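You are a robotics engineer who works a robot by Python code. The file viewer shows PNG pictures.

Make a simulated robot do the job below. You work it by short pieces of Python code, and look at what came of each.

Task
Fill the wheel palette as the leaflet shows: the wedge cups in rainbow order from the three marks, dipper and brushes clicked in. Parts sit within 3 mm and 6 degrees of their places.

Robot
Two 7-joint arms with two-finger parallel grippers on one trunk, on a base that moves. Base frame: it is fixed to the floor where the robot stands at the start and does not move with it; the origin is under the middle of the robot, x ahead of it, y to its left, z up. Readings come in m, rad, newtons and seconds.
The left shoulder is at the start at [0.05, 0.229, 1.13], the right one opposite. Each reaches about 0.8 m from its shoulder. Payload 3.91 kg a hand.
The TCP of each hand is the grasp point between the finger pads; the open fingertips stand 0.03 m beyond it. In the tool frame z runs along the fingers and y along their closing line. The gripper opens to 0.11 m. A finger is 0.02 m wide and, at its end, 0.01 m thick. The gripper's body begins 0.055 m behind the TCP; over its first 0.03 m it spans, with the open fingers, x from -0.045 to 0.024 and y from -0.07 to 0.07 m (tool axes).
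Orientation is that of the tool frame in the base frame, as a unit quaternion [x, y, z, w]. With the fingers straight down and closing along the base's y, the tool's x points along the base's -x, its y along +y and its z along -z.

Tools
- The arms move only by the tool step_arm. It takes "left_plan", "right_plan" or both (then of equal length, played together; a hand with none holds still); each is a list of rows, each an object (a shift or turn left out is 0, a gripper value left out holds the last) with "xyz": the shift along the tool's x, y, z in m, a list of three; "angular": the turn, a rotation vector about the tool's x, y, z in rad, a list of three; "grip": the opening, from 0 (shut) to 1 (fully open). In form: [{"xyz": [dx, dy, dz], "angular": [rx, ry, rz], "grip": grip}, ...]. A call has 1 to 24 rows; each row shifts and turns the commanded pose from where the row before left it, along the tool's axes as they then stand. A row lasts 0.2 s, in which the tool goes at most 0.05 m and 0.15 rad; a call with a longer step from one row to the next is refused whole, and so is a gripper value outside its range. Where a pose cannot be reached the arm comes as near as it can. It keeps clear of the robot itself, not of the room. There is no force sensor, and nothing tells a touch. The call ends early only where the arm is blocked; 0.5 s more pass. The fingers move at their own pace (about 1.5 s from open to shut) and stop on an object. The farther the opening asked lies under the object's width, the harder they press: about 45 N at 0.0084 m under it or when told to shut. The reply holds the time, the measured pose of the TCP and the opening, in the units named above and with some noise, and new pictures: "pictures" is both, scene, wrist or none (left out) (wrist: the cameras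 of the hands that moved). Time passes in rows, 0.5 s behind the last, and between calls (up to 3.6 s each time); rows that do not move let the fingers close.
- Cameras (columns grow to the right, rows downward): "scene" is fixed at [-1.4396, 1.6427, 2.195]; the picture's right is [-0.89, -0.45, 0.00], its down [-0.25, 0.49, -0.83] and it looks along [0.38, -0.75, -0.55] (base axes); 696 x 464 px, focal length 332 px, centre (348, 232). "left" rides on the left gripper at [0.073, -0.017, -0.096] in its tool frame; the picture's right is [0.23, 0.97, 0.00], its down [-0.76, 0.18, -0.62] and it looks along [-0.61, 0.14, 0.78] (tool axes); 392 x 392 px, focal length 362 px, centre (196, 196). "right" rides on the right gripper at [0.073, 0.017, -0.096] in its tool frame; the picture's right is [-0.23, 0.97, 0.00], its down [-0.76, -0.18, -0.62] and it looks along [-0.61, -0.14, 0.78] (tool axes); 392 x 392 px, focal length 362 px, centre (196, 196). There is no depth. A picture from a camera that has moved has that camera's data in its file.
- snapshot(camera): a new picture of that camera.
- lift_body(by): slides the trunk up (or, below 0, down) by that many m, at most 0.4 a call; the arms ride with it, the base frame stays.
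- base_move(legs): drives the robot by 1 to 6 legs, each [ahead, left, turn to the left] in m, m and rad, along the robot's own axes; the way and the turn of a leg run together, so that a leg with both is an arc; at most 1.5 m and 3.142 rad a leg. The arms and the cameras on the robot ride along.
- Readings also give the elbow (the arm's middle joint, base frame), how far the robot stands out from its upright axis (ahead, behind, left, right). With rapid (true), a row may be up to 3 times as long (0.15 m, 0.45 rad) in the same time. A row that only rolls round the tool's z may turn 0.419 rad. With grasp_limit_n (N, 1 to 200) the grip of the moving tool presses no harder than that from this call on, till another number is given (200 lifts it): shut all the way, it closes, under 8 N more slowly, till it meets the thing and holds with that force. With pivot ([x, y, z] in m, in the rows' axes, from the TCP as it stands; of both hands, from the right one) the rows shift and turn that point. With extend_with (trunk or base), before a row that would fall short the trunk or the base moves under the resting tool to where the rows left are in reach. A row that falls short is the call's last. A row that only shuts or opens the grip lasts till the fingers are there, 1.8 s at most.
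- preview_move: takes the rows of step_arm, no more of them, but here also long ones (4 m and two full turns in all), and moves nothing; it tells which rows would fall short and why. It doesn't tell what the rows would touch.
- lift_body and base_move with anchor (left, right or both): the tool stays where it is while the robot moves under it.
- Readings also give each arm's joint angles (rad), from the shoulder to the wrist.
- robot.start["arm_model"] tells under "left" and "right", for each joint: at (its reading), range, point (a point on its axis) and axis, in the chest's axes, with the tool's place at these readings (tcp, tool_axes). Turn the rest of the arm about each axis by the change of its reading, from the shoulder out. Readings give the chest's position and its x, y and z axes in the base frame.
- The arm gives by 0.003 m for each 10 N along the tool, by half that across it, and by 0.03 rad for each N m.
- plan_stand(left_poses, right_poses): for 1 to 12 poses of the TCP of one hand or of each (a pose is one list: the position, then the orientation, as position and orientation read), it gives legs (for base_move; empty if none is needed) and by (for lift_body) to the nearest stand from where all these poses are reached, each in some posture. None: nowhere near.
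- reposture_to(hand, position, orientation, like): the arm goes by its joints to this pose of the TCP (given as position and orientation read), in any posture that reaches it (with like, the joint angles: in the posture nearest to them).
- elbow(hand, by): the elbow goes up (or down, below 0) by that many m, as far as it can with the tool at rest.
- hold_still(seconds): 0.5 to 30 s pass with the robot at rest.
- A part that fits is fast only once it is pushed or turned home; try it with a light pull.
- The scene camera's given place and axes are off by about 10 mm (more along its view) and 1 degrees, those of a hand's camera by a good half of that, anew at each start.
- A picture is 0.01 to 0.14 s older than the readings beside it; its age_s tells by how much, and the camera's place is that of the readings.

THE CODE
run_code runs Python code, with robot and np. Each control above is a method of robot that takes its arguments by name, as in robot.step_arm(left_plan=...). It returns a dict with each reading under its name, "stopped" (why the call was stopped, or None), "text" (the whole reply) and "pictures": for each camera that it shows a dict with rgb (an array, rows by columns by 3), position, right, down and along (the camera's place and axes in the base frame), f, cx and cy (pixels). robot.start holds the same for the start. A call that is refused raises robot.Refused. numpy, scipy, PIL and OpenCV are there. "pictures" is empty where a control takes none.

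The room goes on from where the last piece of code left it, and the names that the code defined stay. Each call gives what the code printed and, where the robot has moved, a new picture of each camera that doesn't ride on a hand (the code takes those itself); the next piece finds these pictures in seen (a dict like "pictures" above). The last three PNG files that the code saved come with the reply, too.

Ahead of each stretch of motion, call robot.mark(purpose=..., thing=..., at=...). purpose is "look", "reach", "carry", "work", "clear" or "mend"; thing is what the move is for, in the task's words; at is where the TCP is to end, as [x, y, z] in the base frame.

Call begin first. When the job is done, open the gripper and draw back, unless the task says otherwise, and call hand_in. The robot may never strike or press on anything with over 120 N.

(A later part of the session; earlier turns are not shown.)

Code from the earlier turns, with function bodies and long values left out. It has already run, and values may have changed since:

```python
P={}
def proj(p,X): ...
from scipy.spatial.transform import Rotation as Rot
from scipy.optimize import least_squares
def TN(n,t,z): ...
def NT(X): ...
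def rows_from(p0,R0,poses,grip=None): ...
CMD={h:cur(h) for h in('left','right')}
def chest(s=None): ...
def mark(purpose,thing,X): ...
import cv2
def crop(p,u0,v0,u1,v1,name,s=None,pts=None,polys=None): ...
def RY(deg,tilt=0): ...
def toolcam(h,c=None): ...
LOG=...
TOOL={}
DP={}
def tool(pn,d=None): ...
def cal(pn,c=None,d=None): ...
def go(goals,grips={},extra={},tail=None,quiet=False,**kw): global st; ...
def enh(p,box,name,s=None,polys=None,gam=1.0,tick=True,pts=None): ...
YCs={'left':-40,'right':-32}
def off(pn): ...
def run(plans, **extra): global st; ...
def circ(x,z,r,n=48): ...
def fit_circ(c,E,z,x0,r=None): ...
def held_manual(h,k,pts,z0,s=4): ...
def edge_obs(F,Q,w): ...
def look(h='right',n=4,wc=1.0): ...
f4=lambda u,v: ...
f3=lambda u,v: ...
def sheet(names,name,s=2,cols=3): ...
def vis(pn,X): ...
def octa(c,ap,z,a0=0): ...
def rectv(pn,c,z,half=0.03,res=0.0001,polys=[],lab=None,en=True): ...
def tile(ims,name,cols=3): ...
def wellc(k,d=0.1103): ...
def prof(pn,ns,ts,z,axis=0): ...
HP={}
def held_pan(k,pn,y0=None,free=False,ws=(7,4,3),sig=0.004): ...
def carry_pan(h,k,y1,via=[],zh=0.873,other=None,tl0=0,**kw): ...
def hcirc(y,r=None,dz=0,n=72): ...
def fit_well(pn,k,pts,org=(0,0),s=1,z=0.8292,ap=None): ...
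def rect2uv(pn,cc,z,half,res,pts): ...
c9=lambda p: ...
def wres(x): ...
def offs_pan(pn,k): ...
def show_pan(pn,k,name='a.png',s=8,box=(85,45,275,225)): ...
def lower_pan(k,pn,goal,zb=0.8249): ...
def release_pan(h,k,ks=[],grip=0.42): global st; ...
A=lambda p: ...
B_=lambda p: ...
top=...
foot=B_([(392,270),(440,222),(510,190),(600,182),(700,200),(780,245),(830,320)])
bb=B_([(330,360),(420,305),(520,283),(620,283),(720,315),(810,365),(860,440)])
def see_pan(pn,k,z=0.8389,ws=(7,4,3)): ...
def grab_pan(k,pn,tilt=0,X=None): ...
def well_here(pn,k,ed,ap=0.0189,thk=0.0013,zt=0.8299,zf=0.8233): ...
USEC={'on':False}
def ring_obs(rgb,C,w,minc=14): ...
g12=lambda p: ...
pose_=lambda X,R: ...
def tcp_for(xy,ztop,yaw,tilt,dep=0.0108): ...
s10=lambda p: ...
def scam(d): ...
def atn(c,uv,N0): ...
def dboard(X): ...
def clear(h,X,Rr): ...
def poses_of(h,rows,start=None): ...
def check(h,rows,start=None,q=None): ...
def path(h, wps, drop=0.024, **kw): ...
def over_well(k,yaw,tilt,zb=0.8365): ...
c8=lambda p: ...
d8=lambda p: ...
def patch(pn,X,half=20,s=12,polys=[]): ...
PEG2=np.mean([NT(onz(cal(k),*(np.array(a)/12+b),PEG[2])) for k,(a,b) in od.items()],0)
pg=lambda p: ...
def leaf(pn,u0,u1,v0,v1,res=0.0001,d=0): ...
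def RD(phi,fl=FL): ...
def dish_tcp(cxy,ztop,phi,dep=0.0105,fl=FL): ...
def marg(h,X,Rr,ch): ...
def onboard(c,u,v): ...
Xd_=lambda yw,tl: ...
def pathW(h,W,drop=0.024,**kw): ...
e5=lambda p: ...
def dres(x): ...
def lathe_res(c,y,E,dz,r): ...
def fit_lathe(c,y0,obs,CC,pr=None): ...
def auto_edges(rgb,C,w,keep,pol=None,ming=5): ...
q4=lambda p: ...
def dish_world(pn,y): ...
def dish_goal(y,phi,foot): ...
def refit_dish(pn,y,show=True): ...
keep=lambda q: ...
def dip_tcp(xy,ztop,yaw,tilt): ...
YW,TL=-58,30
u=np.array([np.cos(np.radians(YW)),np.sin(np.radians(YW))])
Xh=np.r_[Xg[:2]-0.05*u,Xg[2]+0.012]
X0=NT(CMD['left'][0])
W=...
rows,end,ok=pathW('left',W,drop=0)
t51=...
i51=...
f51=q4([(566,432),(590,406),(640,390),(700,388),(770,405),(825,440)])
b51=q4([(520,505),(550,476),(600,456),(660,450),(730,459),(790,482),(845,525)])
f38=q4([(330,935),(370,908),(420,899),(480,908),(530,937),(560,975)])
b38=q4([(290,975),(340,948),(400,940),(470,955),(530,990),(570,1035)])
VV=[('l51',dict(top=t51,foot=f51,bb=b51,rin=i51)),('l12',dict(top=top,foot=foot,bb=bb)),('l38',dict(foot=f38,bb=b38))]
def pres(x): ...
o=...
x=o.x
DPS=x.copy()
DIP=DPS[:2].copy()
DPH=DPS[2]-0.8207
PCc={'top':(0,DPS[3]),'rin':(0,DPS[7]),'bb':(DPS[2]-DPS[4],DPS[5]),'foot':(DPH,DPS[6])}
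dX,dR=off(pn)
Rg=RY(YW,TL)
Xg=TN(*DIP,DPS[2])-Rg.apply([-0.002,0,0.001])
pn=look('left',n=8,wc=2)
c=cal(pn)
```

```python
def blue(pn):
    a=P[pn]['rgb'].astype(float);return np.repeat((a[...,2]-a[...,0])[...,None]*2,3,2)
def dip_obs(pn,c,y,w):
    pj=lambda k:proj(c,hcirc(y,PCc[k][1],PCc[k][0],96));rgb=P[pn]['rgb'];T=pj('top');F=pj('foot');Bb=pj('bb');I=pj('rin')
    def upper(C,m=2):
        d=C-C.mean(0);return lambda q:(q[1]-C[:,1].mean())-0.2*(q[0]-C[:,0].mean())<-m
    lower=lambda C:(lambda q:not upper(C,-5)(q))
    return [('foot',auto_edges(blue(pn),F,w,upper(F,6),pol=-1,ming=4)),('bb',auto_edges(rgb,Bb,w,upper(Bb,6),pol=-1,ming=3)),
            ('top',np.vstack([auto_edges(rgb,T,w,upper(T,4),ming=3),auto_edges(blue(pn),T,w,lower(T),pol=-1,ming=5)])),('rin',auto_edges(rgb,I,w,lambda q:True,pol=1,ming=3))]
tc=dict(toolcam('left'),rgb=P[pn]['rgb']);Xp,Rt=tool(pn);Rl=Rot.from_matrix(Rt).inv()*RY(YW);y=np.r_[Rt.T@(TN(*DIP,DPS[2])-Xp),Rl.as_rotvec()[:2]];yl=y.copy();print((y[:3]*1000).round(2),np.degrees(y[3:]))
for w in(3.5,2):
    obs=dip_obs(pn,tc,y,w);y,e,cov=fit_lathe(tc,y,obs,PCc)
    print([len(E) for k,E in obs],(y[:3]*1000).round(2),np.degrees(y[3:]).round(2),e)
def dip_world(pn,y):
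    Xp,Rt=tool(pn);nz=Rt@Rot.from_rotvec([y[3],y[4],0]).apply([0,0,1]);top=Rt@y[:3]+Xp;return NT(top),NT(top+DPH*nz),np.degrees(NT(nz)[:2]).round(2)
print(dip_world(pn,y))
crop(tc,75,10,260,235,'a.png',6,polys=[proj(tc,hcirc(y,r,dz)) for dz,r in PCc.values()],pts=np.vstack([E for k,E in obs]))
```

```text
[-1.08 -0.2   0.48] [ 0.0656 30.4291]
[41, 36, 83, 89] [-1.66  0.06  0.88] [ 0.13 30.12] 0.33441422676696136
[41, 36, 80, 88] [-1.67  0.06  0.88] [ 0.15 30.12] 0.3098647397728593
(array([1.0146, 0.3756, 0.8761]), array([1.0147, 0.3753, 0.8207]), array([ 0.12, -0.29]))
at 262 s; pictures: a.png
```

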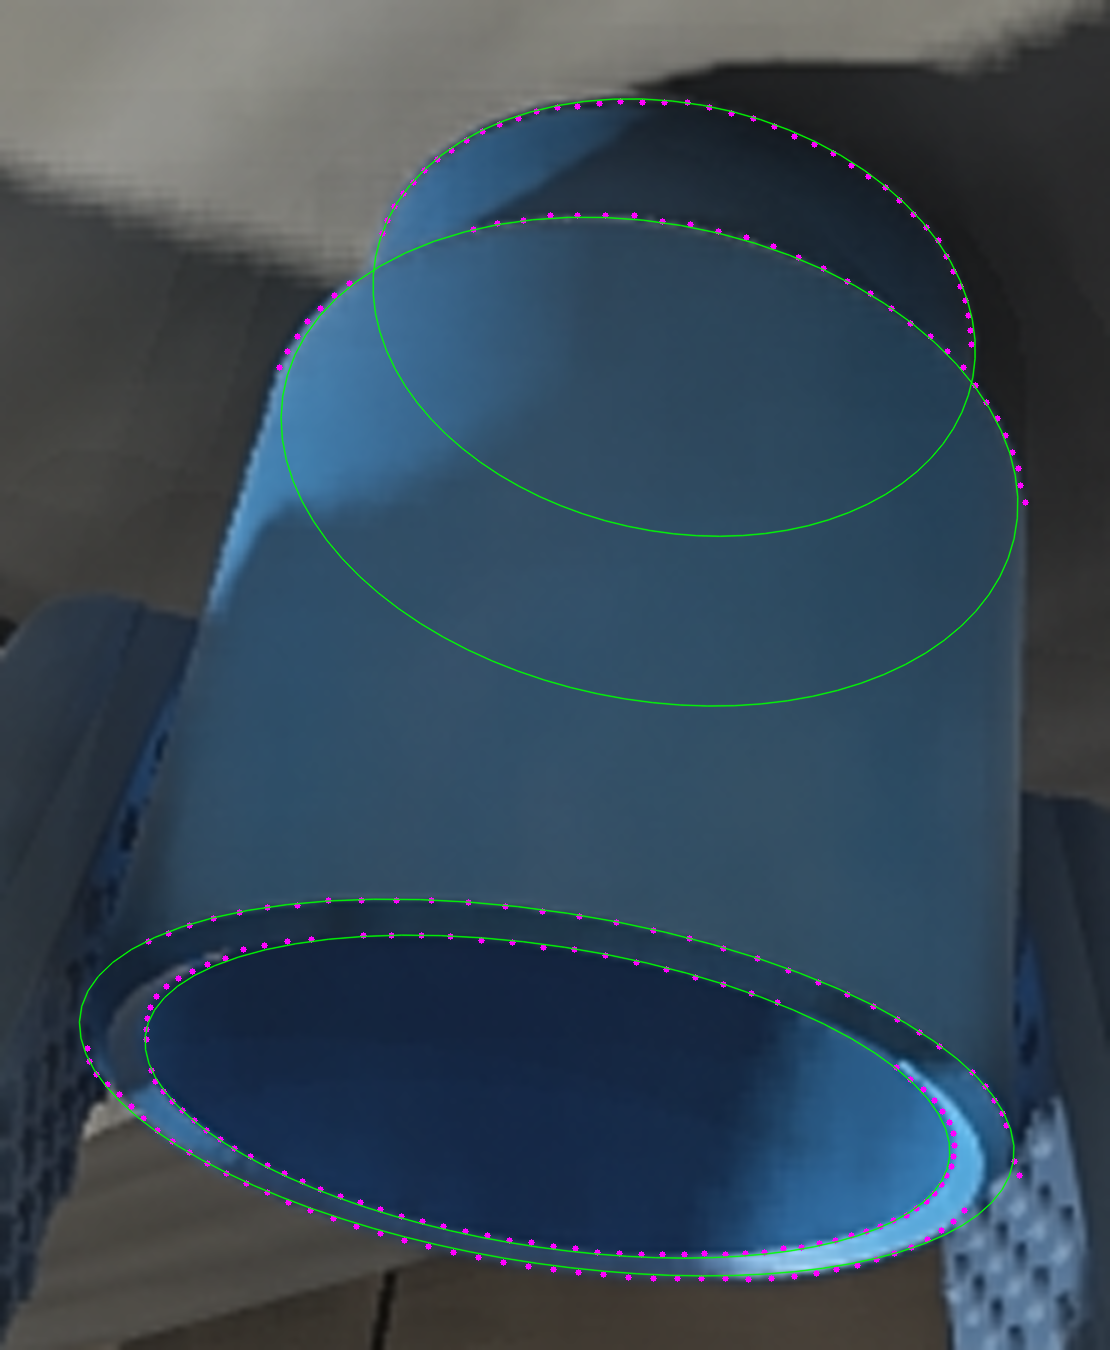

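```python
YP=y.copy();ZF=0.8240
def dip_goal(y,yaw,foot):
    Rh=Rot.from_rotvec([y[3],y[4],0]);Rg=RY(yaw)*Rh.inv();return foot-Rg.apply(y[:3]+Rh.apply([0,0,DPH])),Rg
W=[dip_goal(YP,YW,TN(1.005,0.388,0.842)),dip_goal(YP,YW,TN(0.94,0.445,0.868)),dip_goal(YP,-65,TN(0.78,0.38,0.882)),dip_goal(YP,-83,TN(PEG2[0]+0.02,PEG2[1]+0.03,0.882)),dip_goal(YP,-85,TN(*PEG2[:2],ZF+0.024))]
rows,end,ok=pathW('left',W,drop=0.022,vmax=0.045,blend=0.025);cl=[round(clear('left',*p)[0],3) for p in poses_of('left',rows)];print(cl)
assert ok and min(cl)>0.03
mark('carry','dipper',end[0]-[0,0,0.024]);run({'left':(rows,end)});YCs['left']=-85
pn=look('left',n=8);c=cal(pn);Xp,Rt=tool(pn)
crop(c,0,0,392,300,'a.png',4,polys=[proj(c,hcirc(YP,r,dz)@Rt.T+Xp) for dz,r in PCc.values()]+[proj(c,q) for q in pg(PEG2)]+[proj(c,circ(HP['sienna']['rest'],0.8425,0.0161))])
```

```text
rows 19 leaflet 0.037 fence 0.081 forearm 0.117 joint margin 0.09 q [ 1.21  0.55 -1.46  2.25  0.9  -1.32  0.8 ]
every row is in reach
[np.float64(0.037), np.float64(0.069), np.float64(0.099), np.float64(0.098), np.float64(0.107), np.float64(0.109), np.float64(0.111), np.float64(0.115), np.float64(0.133), np.float64(0.159), np.float64(0.186), np.float64(0.213), np.float64(0.241), np.float64(0.27), np.float64(0.298), np.float64(0.324), np.float64(0.328), np.float64(0.323), np.float64(0.321)]
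left NT [0.5073 0.0525 0.9028] err [-0.3349 -1.5806 -0.5311] rot err [0.02 0.05 0.19] w 0.0503 j [1.065, 0.524, -1.321, 2.251, 0.864, -1.429, 0.726] elb [0.6594 0.3909 0.9995]
t 266.6 stopped None chest z 1.1307
l53 pic [-2.  -0.6 -0.9] [-0.06  0.23  0.14] read [-0.9 -1.3 -0.5] [0.04 0.04 0.19]
at 267 s; pictures: scene, a.png
```

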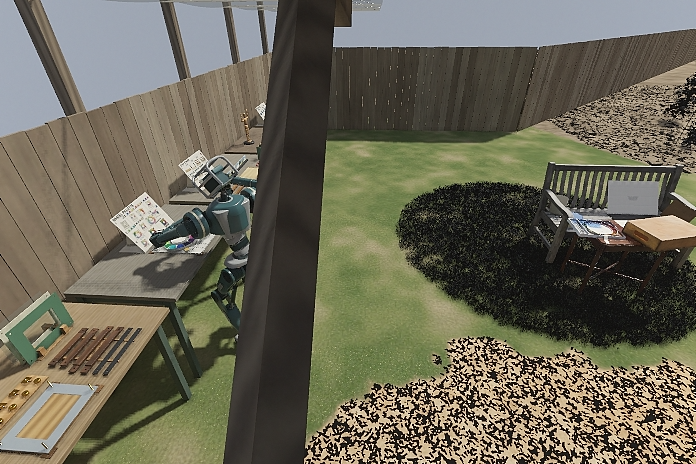

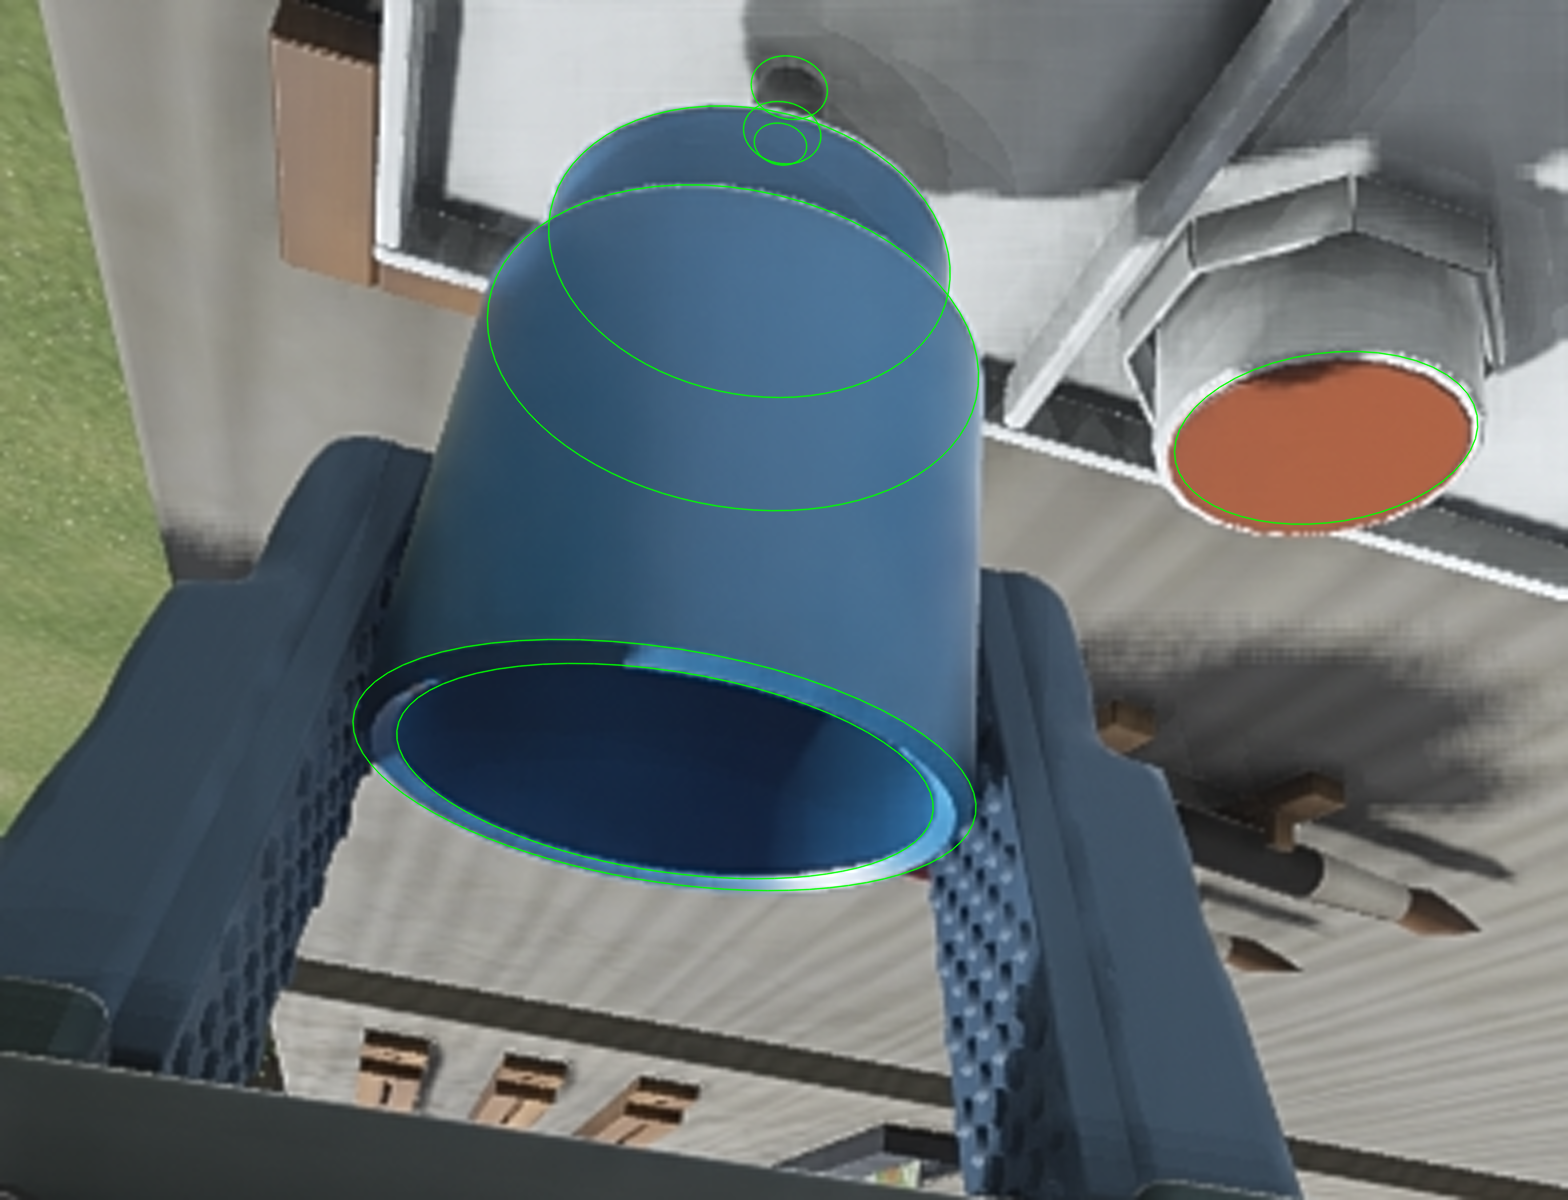

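```python
SI=HP['sienna']['rest'].copy()
def fix_tray(pn,pegpts=None):
    for it in range(2):
        c=cal(pn);USEC['on']=True;E=ring_obs(c['rgb'],proj(c,circ(SI,0.8425,0.0161,72)),5 if it==0 else 3);USEC['on']=False
        def f(d):
            c=cal(pn,None,d);r=[lathe_res(c,np.r_[TN(*SI[:2],0.8425),0,0],E,0,0.0161)/0.6,d[:3]/0.001,d[3:]/0.002]
            if pegpts is not None:r.append(lathe_res(c,np.r_[TN(*PEG2[:2],0.8236),0,0],pegpts,0,0.004)/0.8)
            return np.concatenate(r)
        o=least_squares(f,DP.get(pn,np.zeros(6)),x_scale=0.001,loss='soft_l1');DP[pn]=o.x
    print('fix',(NT(o.x[:3])*1000).round(2),np.degrees(o.x[3:]).round(2),'res',(np.median(np.abs(o.fun[:len(E)]))*0.6).round(2))
def refit_dip(pn,y):
    tc=dict(toolcam('left'),rgb=P[pn]['rgb'])
    for w in(3.5,2):obs=dip_obs(pn,tc,y,w);y,e,cov=fit_lathe(tc,y,obs,PCc)
    print([len(E) for k,E in obs],(y[:3]*1000).round(2),np.degrees(y[3:]).round(2),e.round(2),dip_world(pn,y));return y
fix_tray(pn);y=refit_dip(pn,YP);print(dip_world(pn,YP),PEG2)
c=cal(pn);enh(c,(175,0,220,40),'a.png',s=30,polys=[proj(c,q) for q in pg(PEG2)[2:]]);enh(c,(175,0,220,40),'b.png',s=30)
```

```text
fix [-0.47  1.64  0.01] [ 0.03 -0.    0.02] res 0.11
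[41, 31, 75, 93] [-1.7   0.05  1.  ] [ 0.17 30.18] 0.39 (array([0.507 , 0.0529, 0.9029]), array([0.5069, 0.0529, 0.8475]), array([-0.11,  0.07]))
(array([0.507 , 0.053 , 0.9029]), array([0.5069, 0.053 , 0.8475]), array([-0.09,  0.02])) [0.5084 0.052  0.8313]
a.png origin 175 0 scale 30
b.png origin 175 0 scale 30
at 267 s; pictures: a.png, b.png
```

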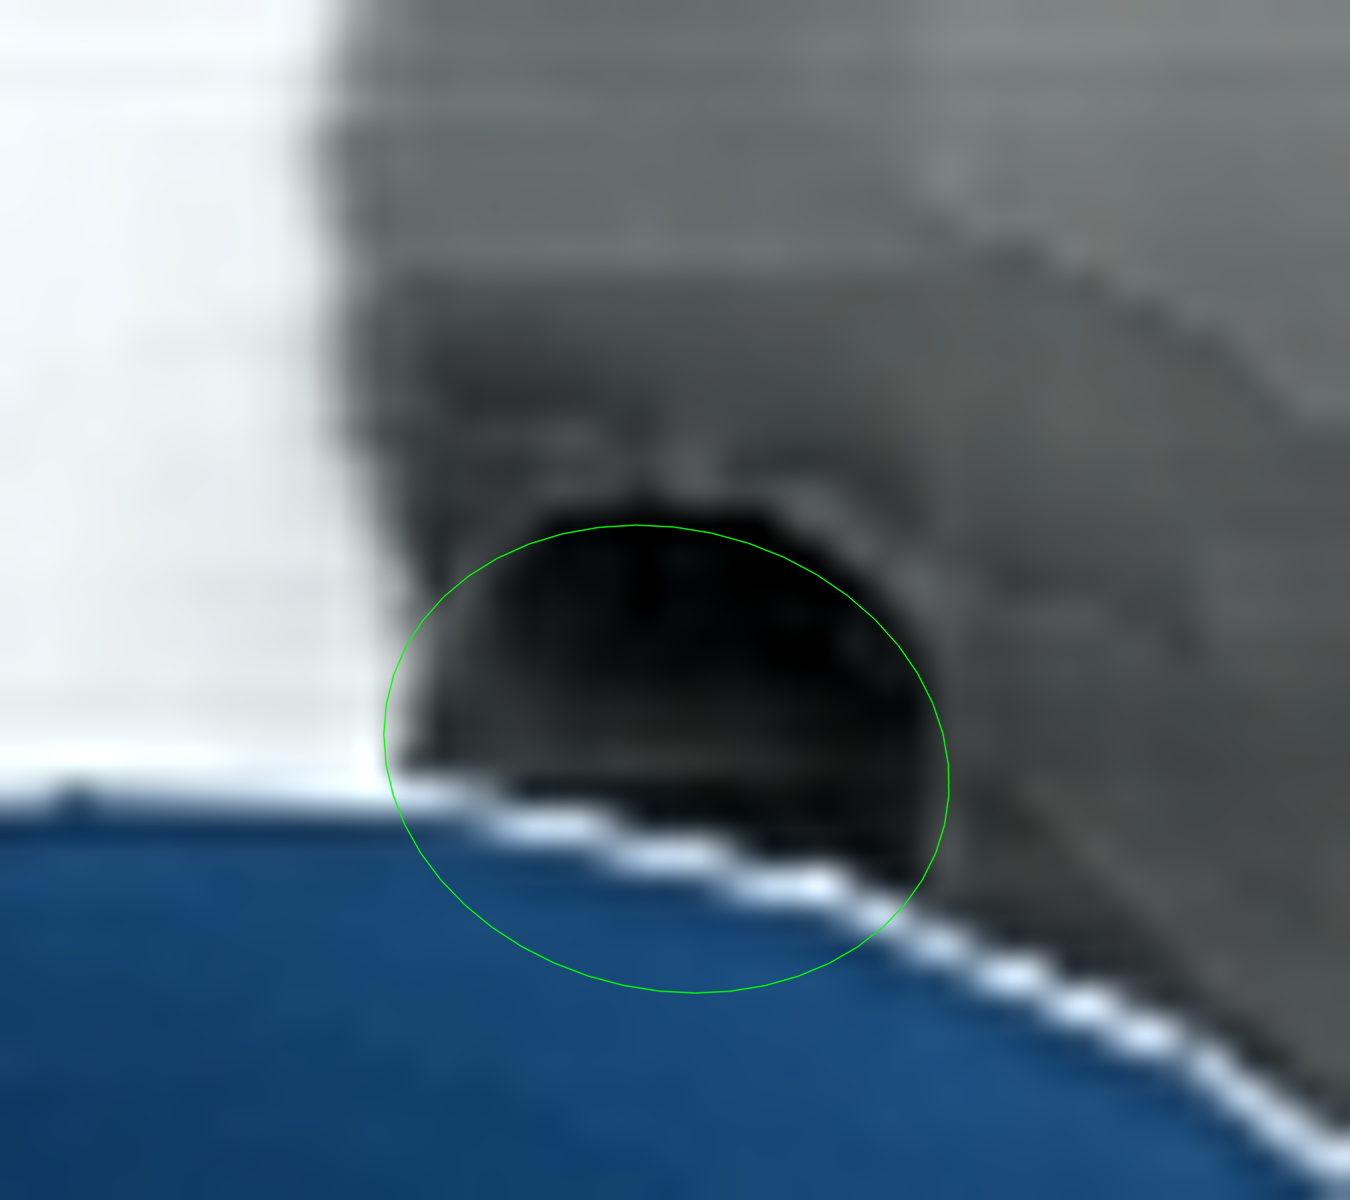

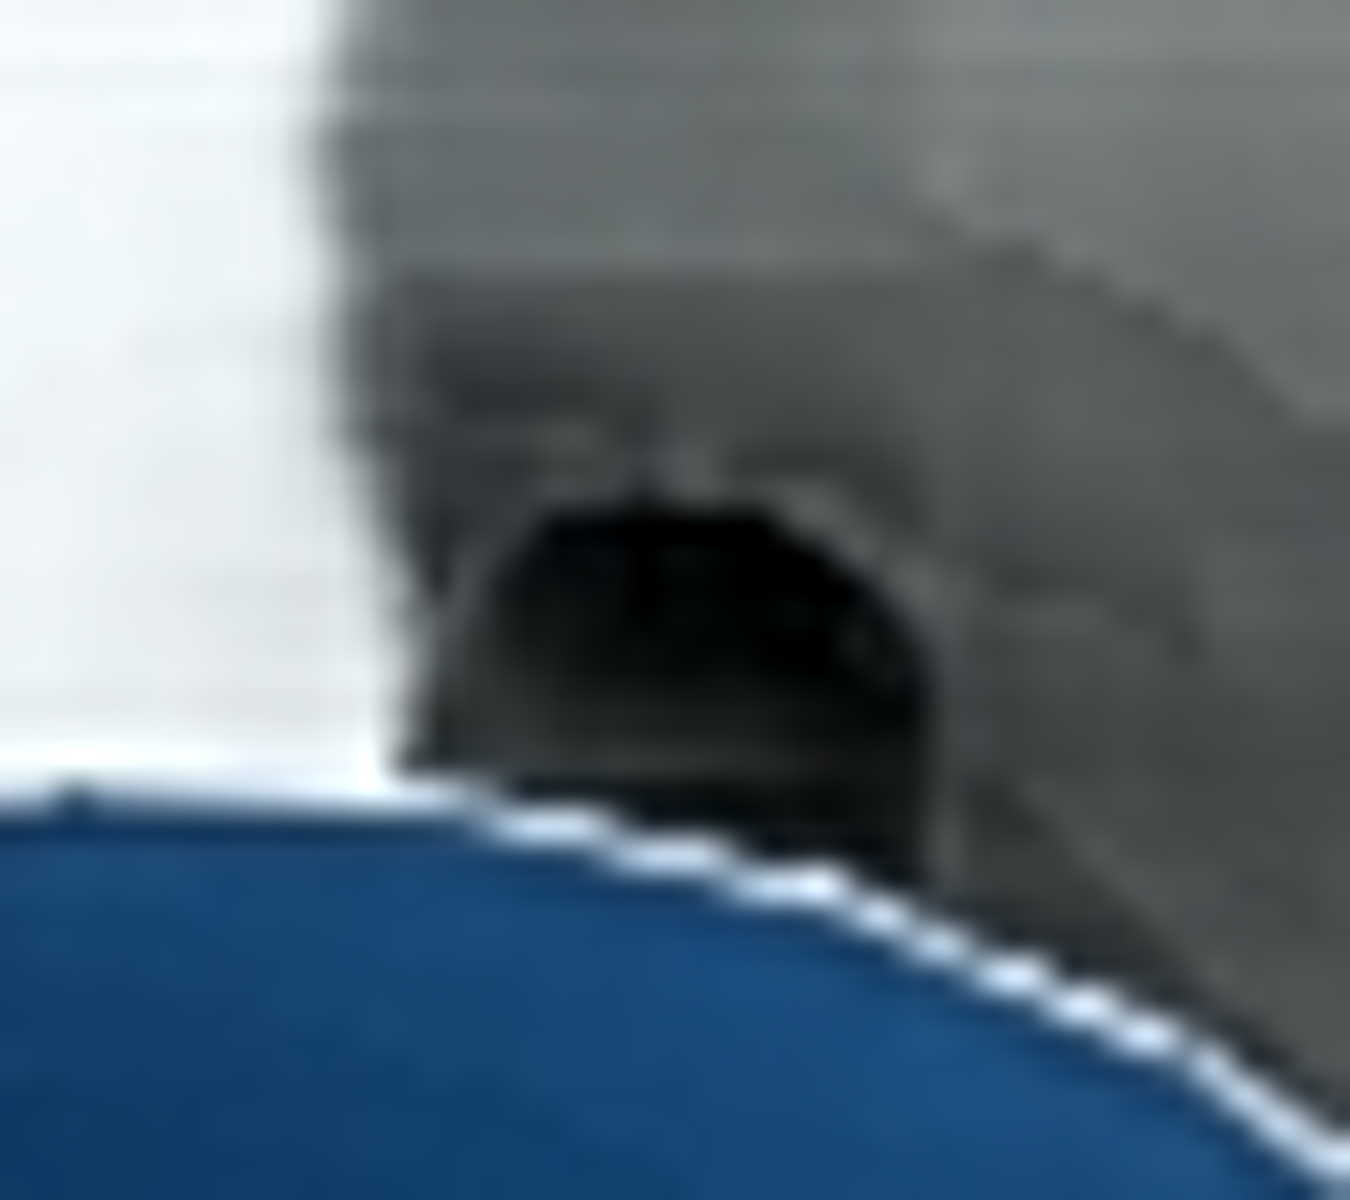

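```python
ft=dip_world(pn,YP)[1];d=TN(0.5085,0.0523,0.8235)-TN(*ft);X0,R0=CMD['left'];Xg=X0+d;print(NT(d)*1000)
ps=[(Xg+[0,0,z],R0) for z in(0.019,0.013,0.009,0.006,0.003,0.0)]
mark('work','dipper',Xg);run({'left':(rows_from(X0,R0,ps),(Xg,R0))})
pn=look('left',n=8,wc=3);LOG[pn].pop('cmd');TOOL.pop(pn,None)
fix_tray(pn);y=refit_dip(pn,YP);c=cal(pn);Xp,Rt=tool(pn);print('cmd-actual',NT(CMD['left'][0]-Xp)*1000)
crop(c,0,0,392,300,'a.png',4,polys=[proj(c,hcirc(YP,r,dz)@Rt.T+Xp) for dz,r in PCc.values()]+[proj(c,circ(SI,0.8425,0.0161))])
```

```text
[  1.5916  -0.6906 -24.0418]
left NT [0.5085 0.0526 0.8815] err [-0.336  -0.0915  2.682 ] rot err [-0.02 -0.11  0.03] w 0.0503 j [1.018, 0.539, -1.358, 2.231, 0.796, -1.379, 0.709] elb [0.6572 0.3986 0.9882]
t 268.2 stopped None chest z 1.1308
l54 pic [-0.6  1.1  0.2] [-0.12 -0.1   0.12] read [-0.3  0.   2.7] [-0.06 -0.09  0.03]
fix [ 0.    2.07 -0.67] [0.06 0.02 0.02] res 0.16
[41, 30, 70, 84] [-1.71  0.09  1.02] [ 0.21 30.04] 0.36 (array([0.5086, 0.0532, 0.8796]), array([0.5086, 0.053 , 0.8242]), array([ 0.02, -0.11]))
cmd-actual [ 0.494  -2.6246 -0.7697]
at 268 s; pictures: scene, a.png
```

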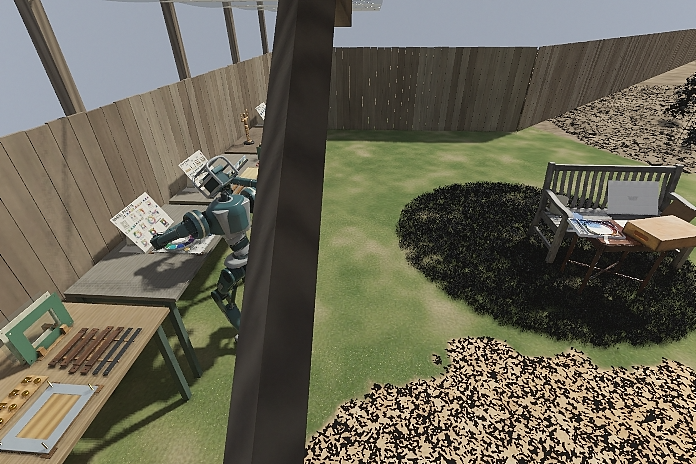

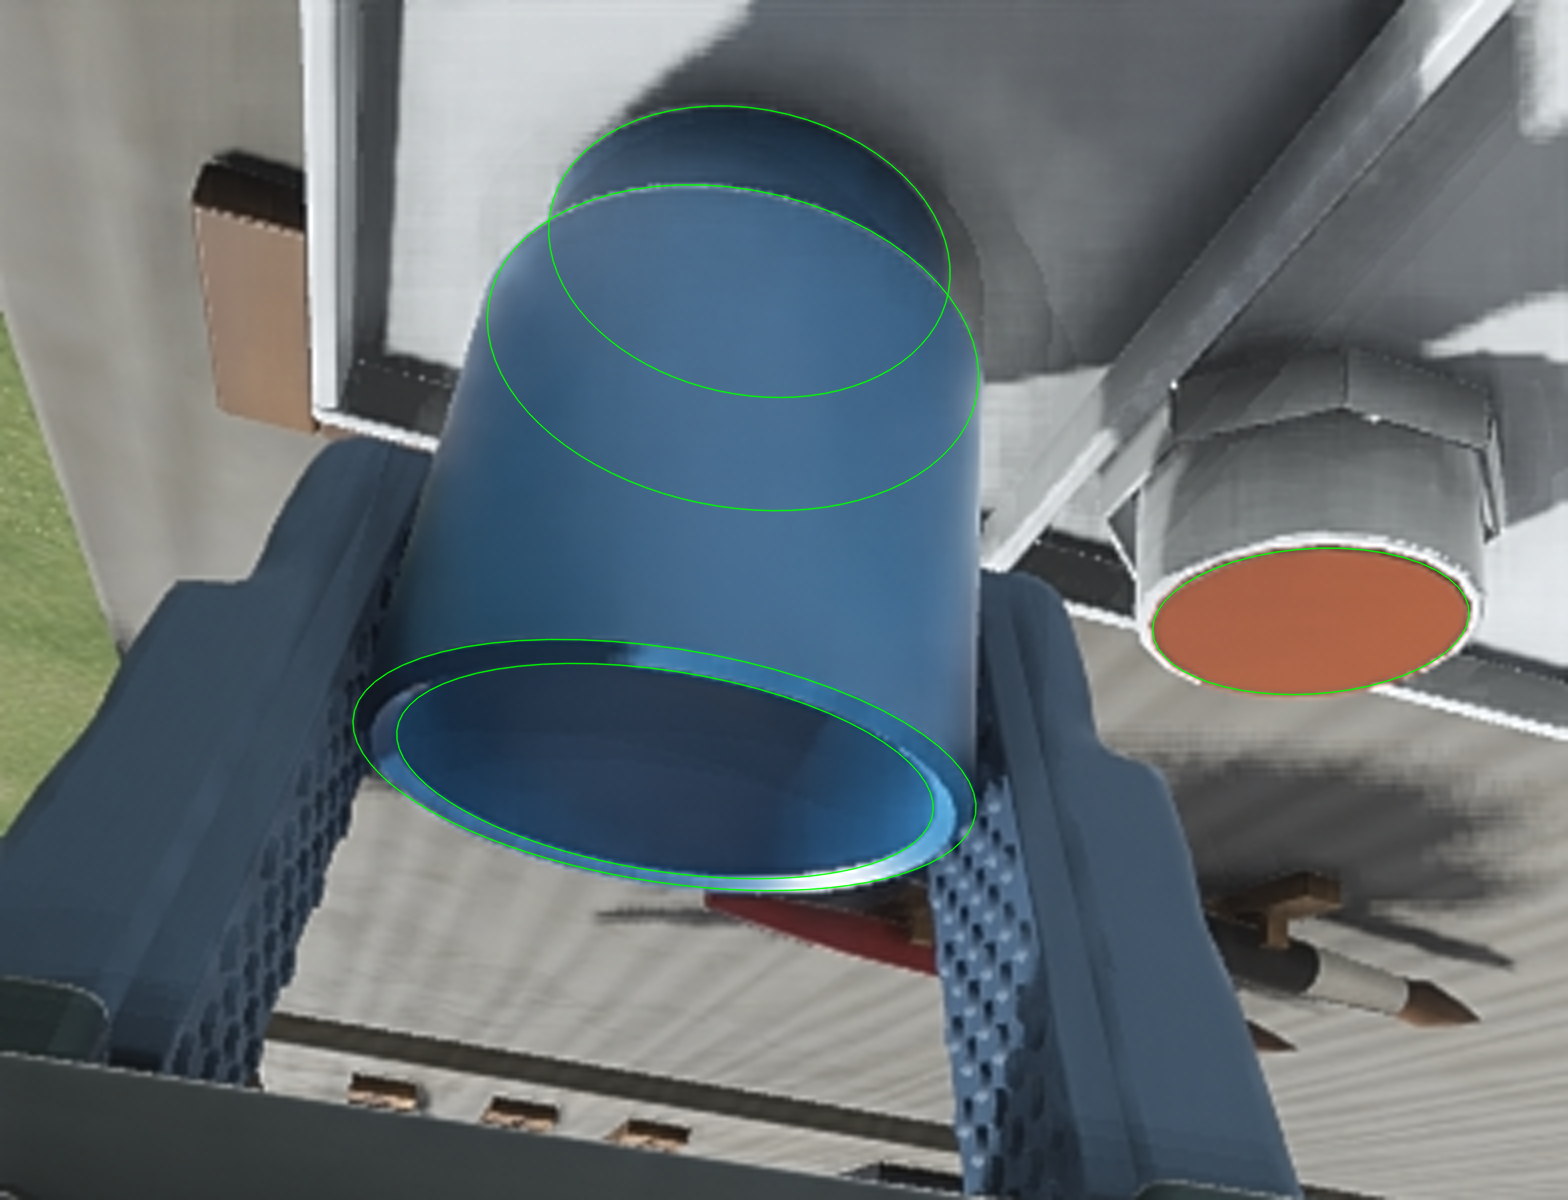

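```python
p0=pn;X0,R0=CMD['left'];ZN=X0[2]+0.001
def nudge(h,dz,n=2):
    X0,R0=CMD[h];ps=[(X0+[0,0,dz*(i+1)/n],R0) for i in range(n)];run({h:(rows_from(X0,R0,ps),ps[-1])})
    p=look(h,n=8,wc=3);LOG[p].pop('cmd');TOOL.pop(p,None);return p
pn=nudge('left',-0.006);fix_tray(pn);y=refit_dip(pn,YP);print('cmd-actual',NT(CMD['left'][0]-tool(pn)[0])*1000)
def flow(pa,pb,box):
    u0,v0,u1,v1=box;a=P[pa]['rgb'].astype(np.float32).mean(2);b=P[pb]['rgb'].astype(np.float32).mean(2)
    W=np.array([[1,0,u0],[0,1,v0]],np.float32);cc,W=cv2.findTransformECC(a[v0:v1,u0:u1].copy(),b,W,cv2.MOTION_TRANSLATION,(3,100,1e-6),None,1);return (W[:,2]-[u0,v0]).round(2)
print('pan px',flow(p0,pn,(280,128,375,180)),'corner px',flow(p0,pn,(45,35,100,112)),'dipper px',flow(p0,pn,(100,155,235,225)))
crop(P[pn],0,0,392,300,'a.png',4)
```

```text
left NT [0.5084 0.0526 0.8815] err [-0.436  -0.0915  8.682 ] rot err [-0.39 -0.3  -0.03] w 0.0503 j [1.014, 0.541, -1.358, 2.232, 0.791, -1.375, 0.707] elb [0.6597 0.4014 0.9892]
t 268.8 stopped None chest z 1.1313
l55 pic [-2.3  1.5  5.3] [-0.39 -0.19  0.14] read [-0.4  0.1  8.7] [-0.48 -0.13 -0.03]
fix [ 0.82  1.8  -0.49] [0.13 0.05 0.01] res 0.19
[41, 30, 70, 84] [-1.71  0.1   1.02] [ 0.21 30.04] 0.36 (array([0.5085, 0.0531, 0.8793]), array([0.5086, 0.0528, 0.8239]), array([ 0.08, -0.38]))
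cmd-actual [ 0.5713 -2.5886 -6.5229]
pan px [0.41 0.02] corner px [0.31 0.08] dipper px [ 0.03 -0.01]
at 269 s; pictures: scene, a.png
```

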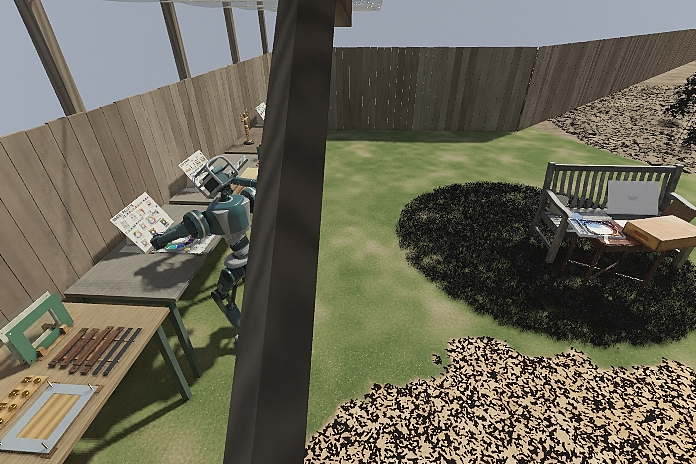

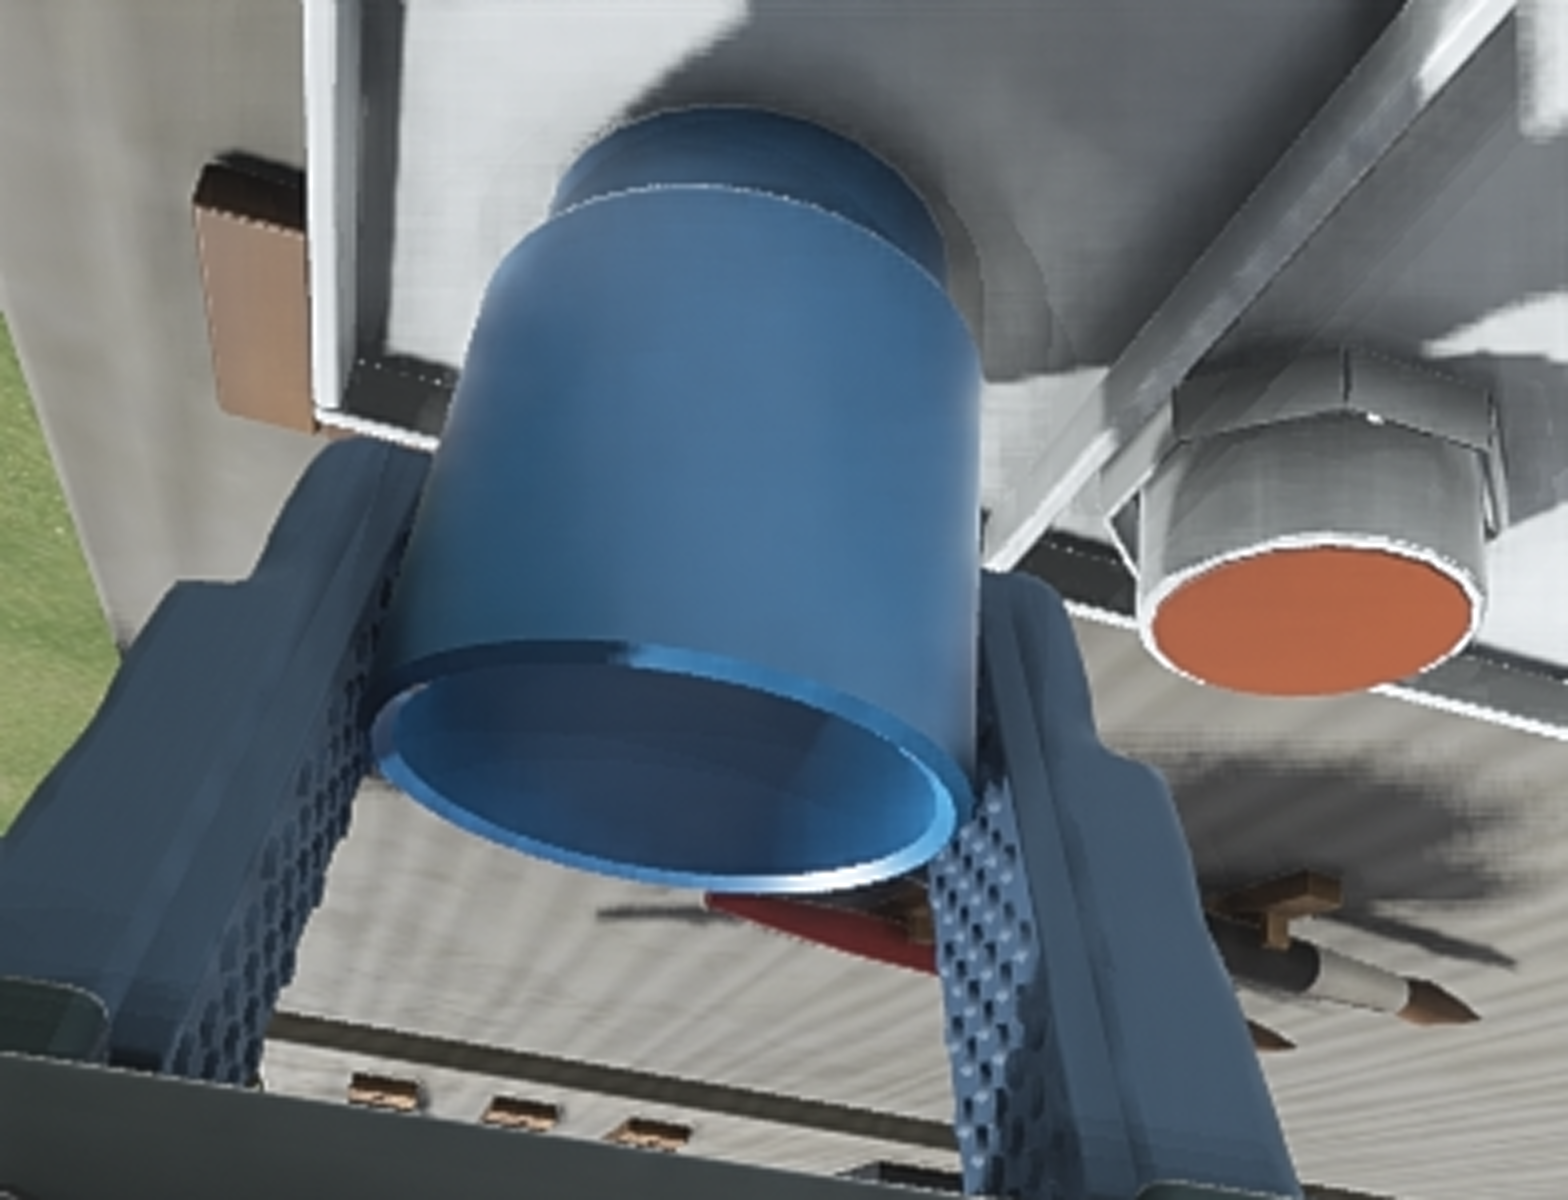

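```python
p1=pn;pn=nudge('left',0.0095,3);fix_tray(pn);y=refit_dip(pn,YP);print('cmd-actual',NT(CMD['left'][0]-tool(pn)[0])*1000)
print('pan px',flow(p1,pn,(280,128,375,180)),'corner px',flow(p1,pn,(45,35,100,112)),'dipper px',flow(p1,pn,(100,155,235,225)),'brush px',flow(p1,pn,(315,212,385,262)))
crop(P[pn],0,0,392,300,'a.png',4)
```

```text
left NT [0.5084 0.0526 0.8815] err [-0.436  -0.0915 -0.818 ] rot err [-0.09 -0.23 -0.01] w 0.0503 j [1.028, 0.541, -1.368, 2.234, 0.798, -1.375, 0.717] elb [0.6583 0.3974 0.9906]
t 269.6 stopped None chest z 1.1303
l56 pic [-0.7  0.2 -2.5] [-0.19 -0.14  0.14] read [-0.4  0.1 -0.8] [-0.17 -0.18 -0.01]
fix [-0.08  2.45 -1.2 ] [0.05 0.04 0.02] res 0.16
[41, 31, 69, 84] [-1.7   0.1   0.98] [ 0.19 30.13] 0.36 (array([0.5084, 0.0531, 0.8795]), array([0.5085, 0.053 , 0.8241]), array([ 0.07, -0.12]))
cmd-actual [ 0.6536 -2.59    2.8352]
pan px [-0.01  0.01] corner px [-0.03 -0.15] dipper px [-0.06  0.02] brush px [-0.13 -0.03]
at 270 s; pictures: scene, a.png
```

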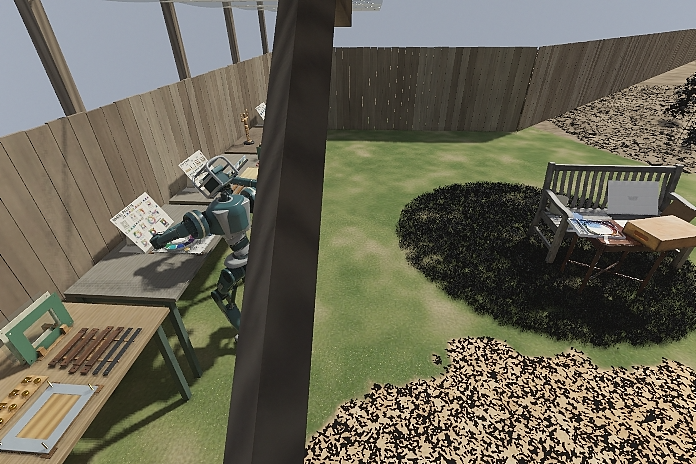

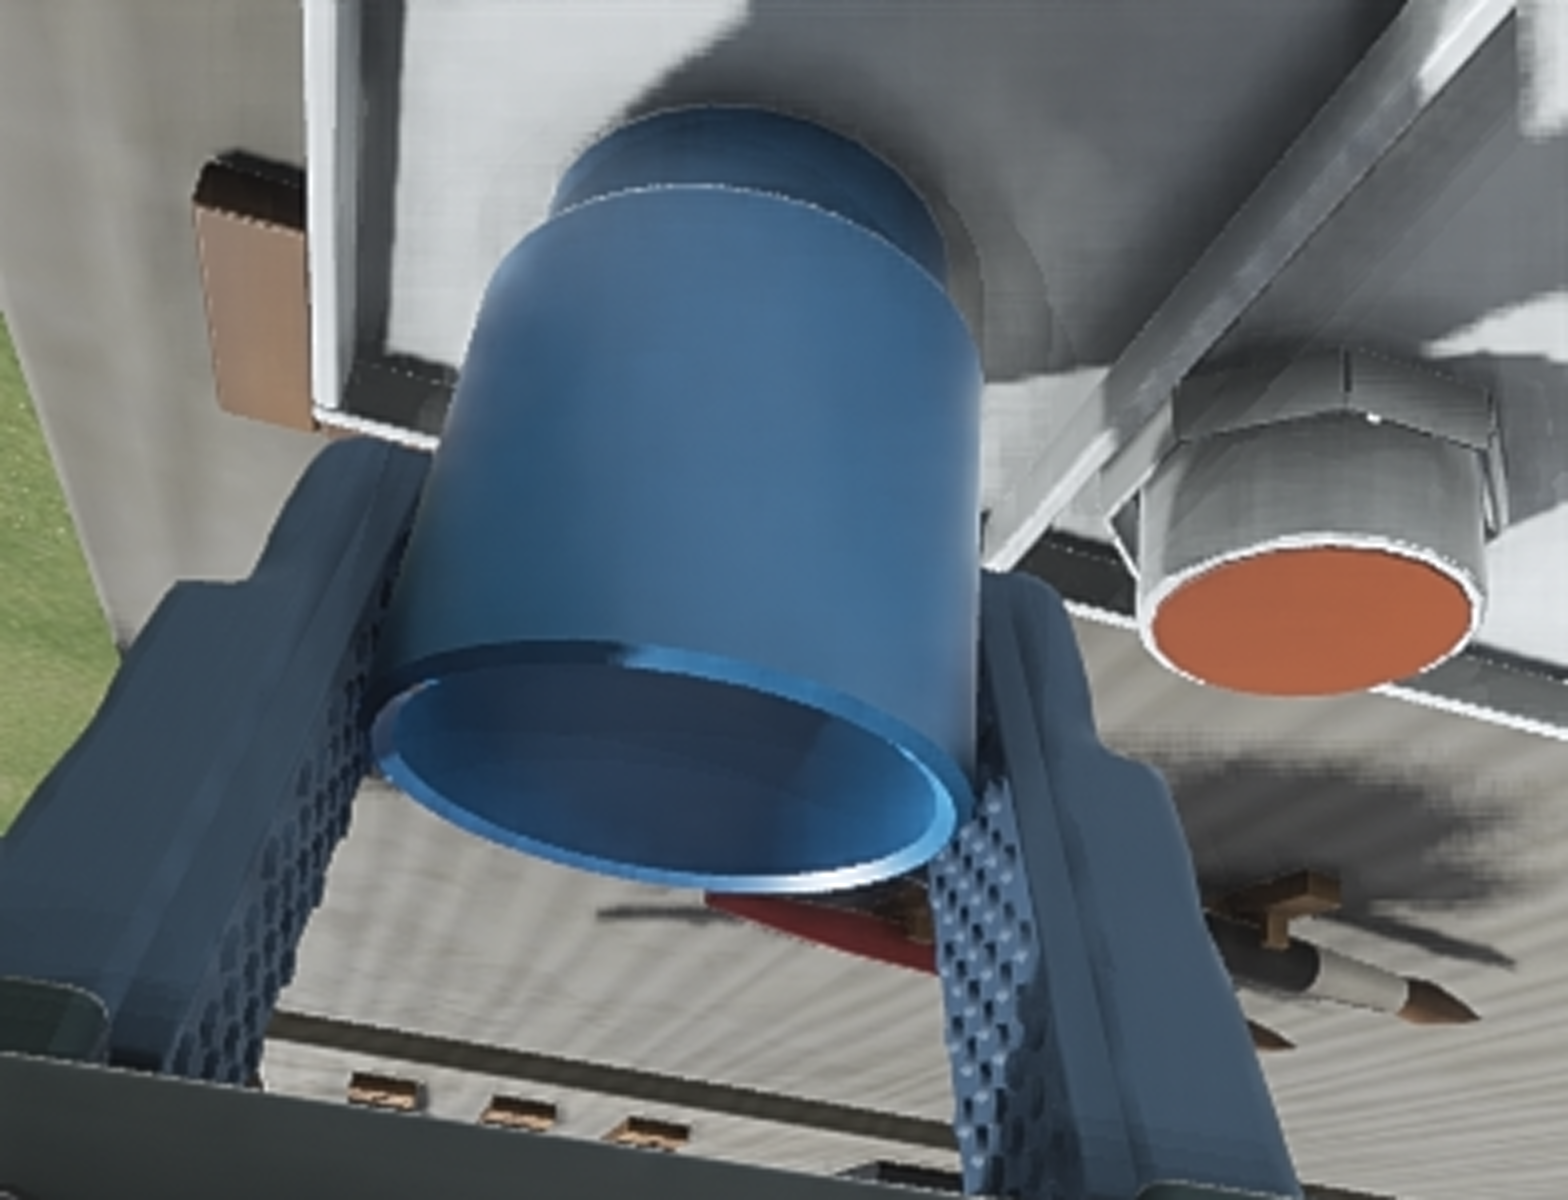

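```python
pn=nudge('left',0.002,1);fix_tray(pn);y=refit_dip(pn,YP);print('cmd-actual',NT(CMD['left'][0]-tool(pn)[0])*1000)
print('pan px',flow(p1,pn,(280,128,375,180)),'corner px',flow(p1,pn,(45,35,100,112)),'dipper px',flow(p1,pn,(100,155,235,225)),'brush px',flow(p1,pn,(315,212,385,262)))
```

```text
left NT [0.5082 0.053  0.882 ] err [-0.736   0.2085 -2.318 ] rot err [ 0.04 -0.01  0.01] w 0.0503 j [1.03, 0.539, -1.368, 2.232, 0.805, -1.379, 0.717] elb [0.658  0.3987 0.9916]
t 270.2 stopped None chest z 1.1305
l57 pic [-1.6  1.5 -4.6] [ 0.01 -0.06  0.13] read [-0.6  0.5 -2.3] [ 0.03 -0.03  0.01]
fix [ 0.49  1.79 -1.24] [0.1  0.02 0.01] res 0.16
[41, 31, 68, 85] [-1.69  0.1   0.98] [ 0.25 29.73] 0.35 (array([0.5085, 0.0533, 0.8796]), array([0.5085, 0.0531, 0.8242]), array([-0.02, -0.28]))
cmd-actual [ 0.6183 -2.7641  4.688 ]
pan px [-0.47  0.36] corner px [-0.16  0.49] dipper px [0.08 0.15] brush px [-0.25  1.03]
at 270 s; pictures: scene
```

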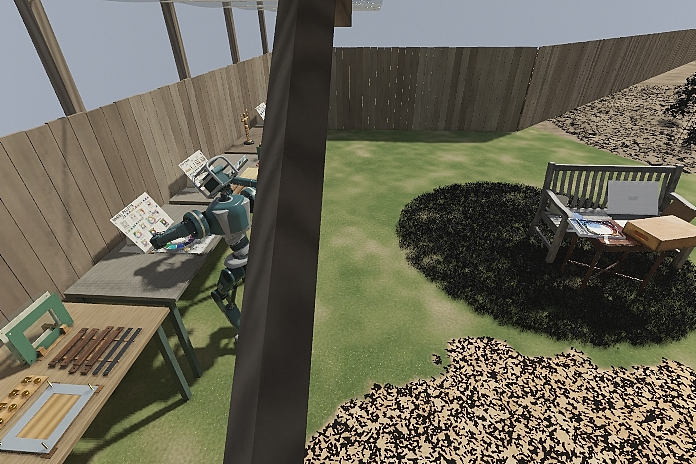

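```python
CL0={'rl':(0.528,0.222),'rr':(0.528,0.171),'bl':(0.489,0.222),'br':(0.489,0.171)}
for k,w in CL0.items():print(k,[(p_,proj(cal(p_),TN(*w,0.83)).round().tolist(),round(np.linalg.norm(cal(p_)['position']-TN(*w,0.83)),2)) for p_ in P if p_[0] in 'lr' and p_[1:2].isdigit() and vis(p_,TN(*w,0.83))])
L=[('l44','rl'),('l44','bl'),('l44','rr'),('l22','rl'),('l24','rl'),('l40','rl'),('l42','rl'),('r64','rr'),('r64','br')]
tile([patch(p_,TN(*CL0[k],0.83),half=30,s=8) for p_,k in L],'a.png')
```

```text
rl [('r16', [163.0, 280.0], np.float64(0.24)), ('l22', [373.0, 121.0], np.float64(0.17)), ('l23', [382.0, 132.0], np.float64(0.16)), ('l24', [383.0, 132.0], np.float64(0.16)), ('r64', [106.0, 156.0], np.float64(0.27)), ('l40', [17.0, 105.0], np.float64(0.17)), ('l43', [74.0, 104.0], np.float64(0.27)), ('l44', [143.0, 47.0], np.float64(0.25))]
rr [('r46', [40.0, 137.0], np.float64(0.17)), ('r47', [33.0, 148.0], np.float64(0.17)), ('r48', [33.0, 148.0], np.float64(0.17)), ('r64', [176.0, 151.0], np.float64(0.26)), ('l43', [67.0, 163.0], np.float64(0.3)), ('l44', [157.0, 121.0], np.float64(0.26))]
bl [('r64', [118.0, 198.0], np.float64(0.29)), ('l43', [14.0, 87.0], np.float64(0.28)), ('l44', [82.0, 53.0], np.float64(0.26))]
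br [('r64', [182.0, 193.0], np.float64(0.28)), ('l43', [14.0, 150.0], np.float64(0.31)), ('l44', [103.0, 126.0], np.float64(0.27))]
at 270 s; pictures: a.png
```

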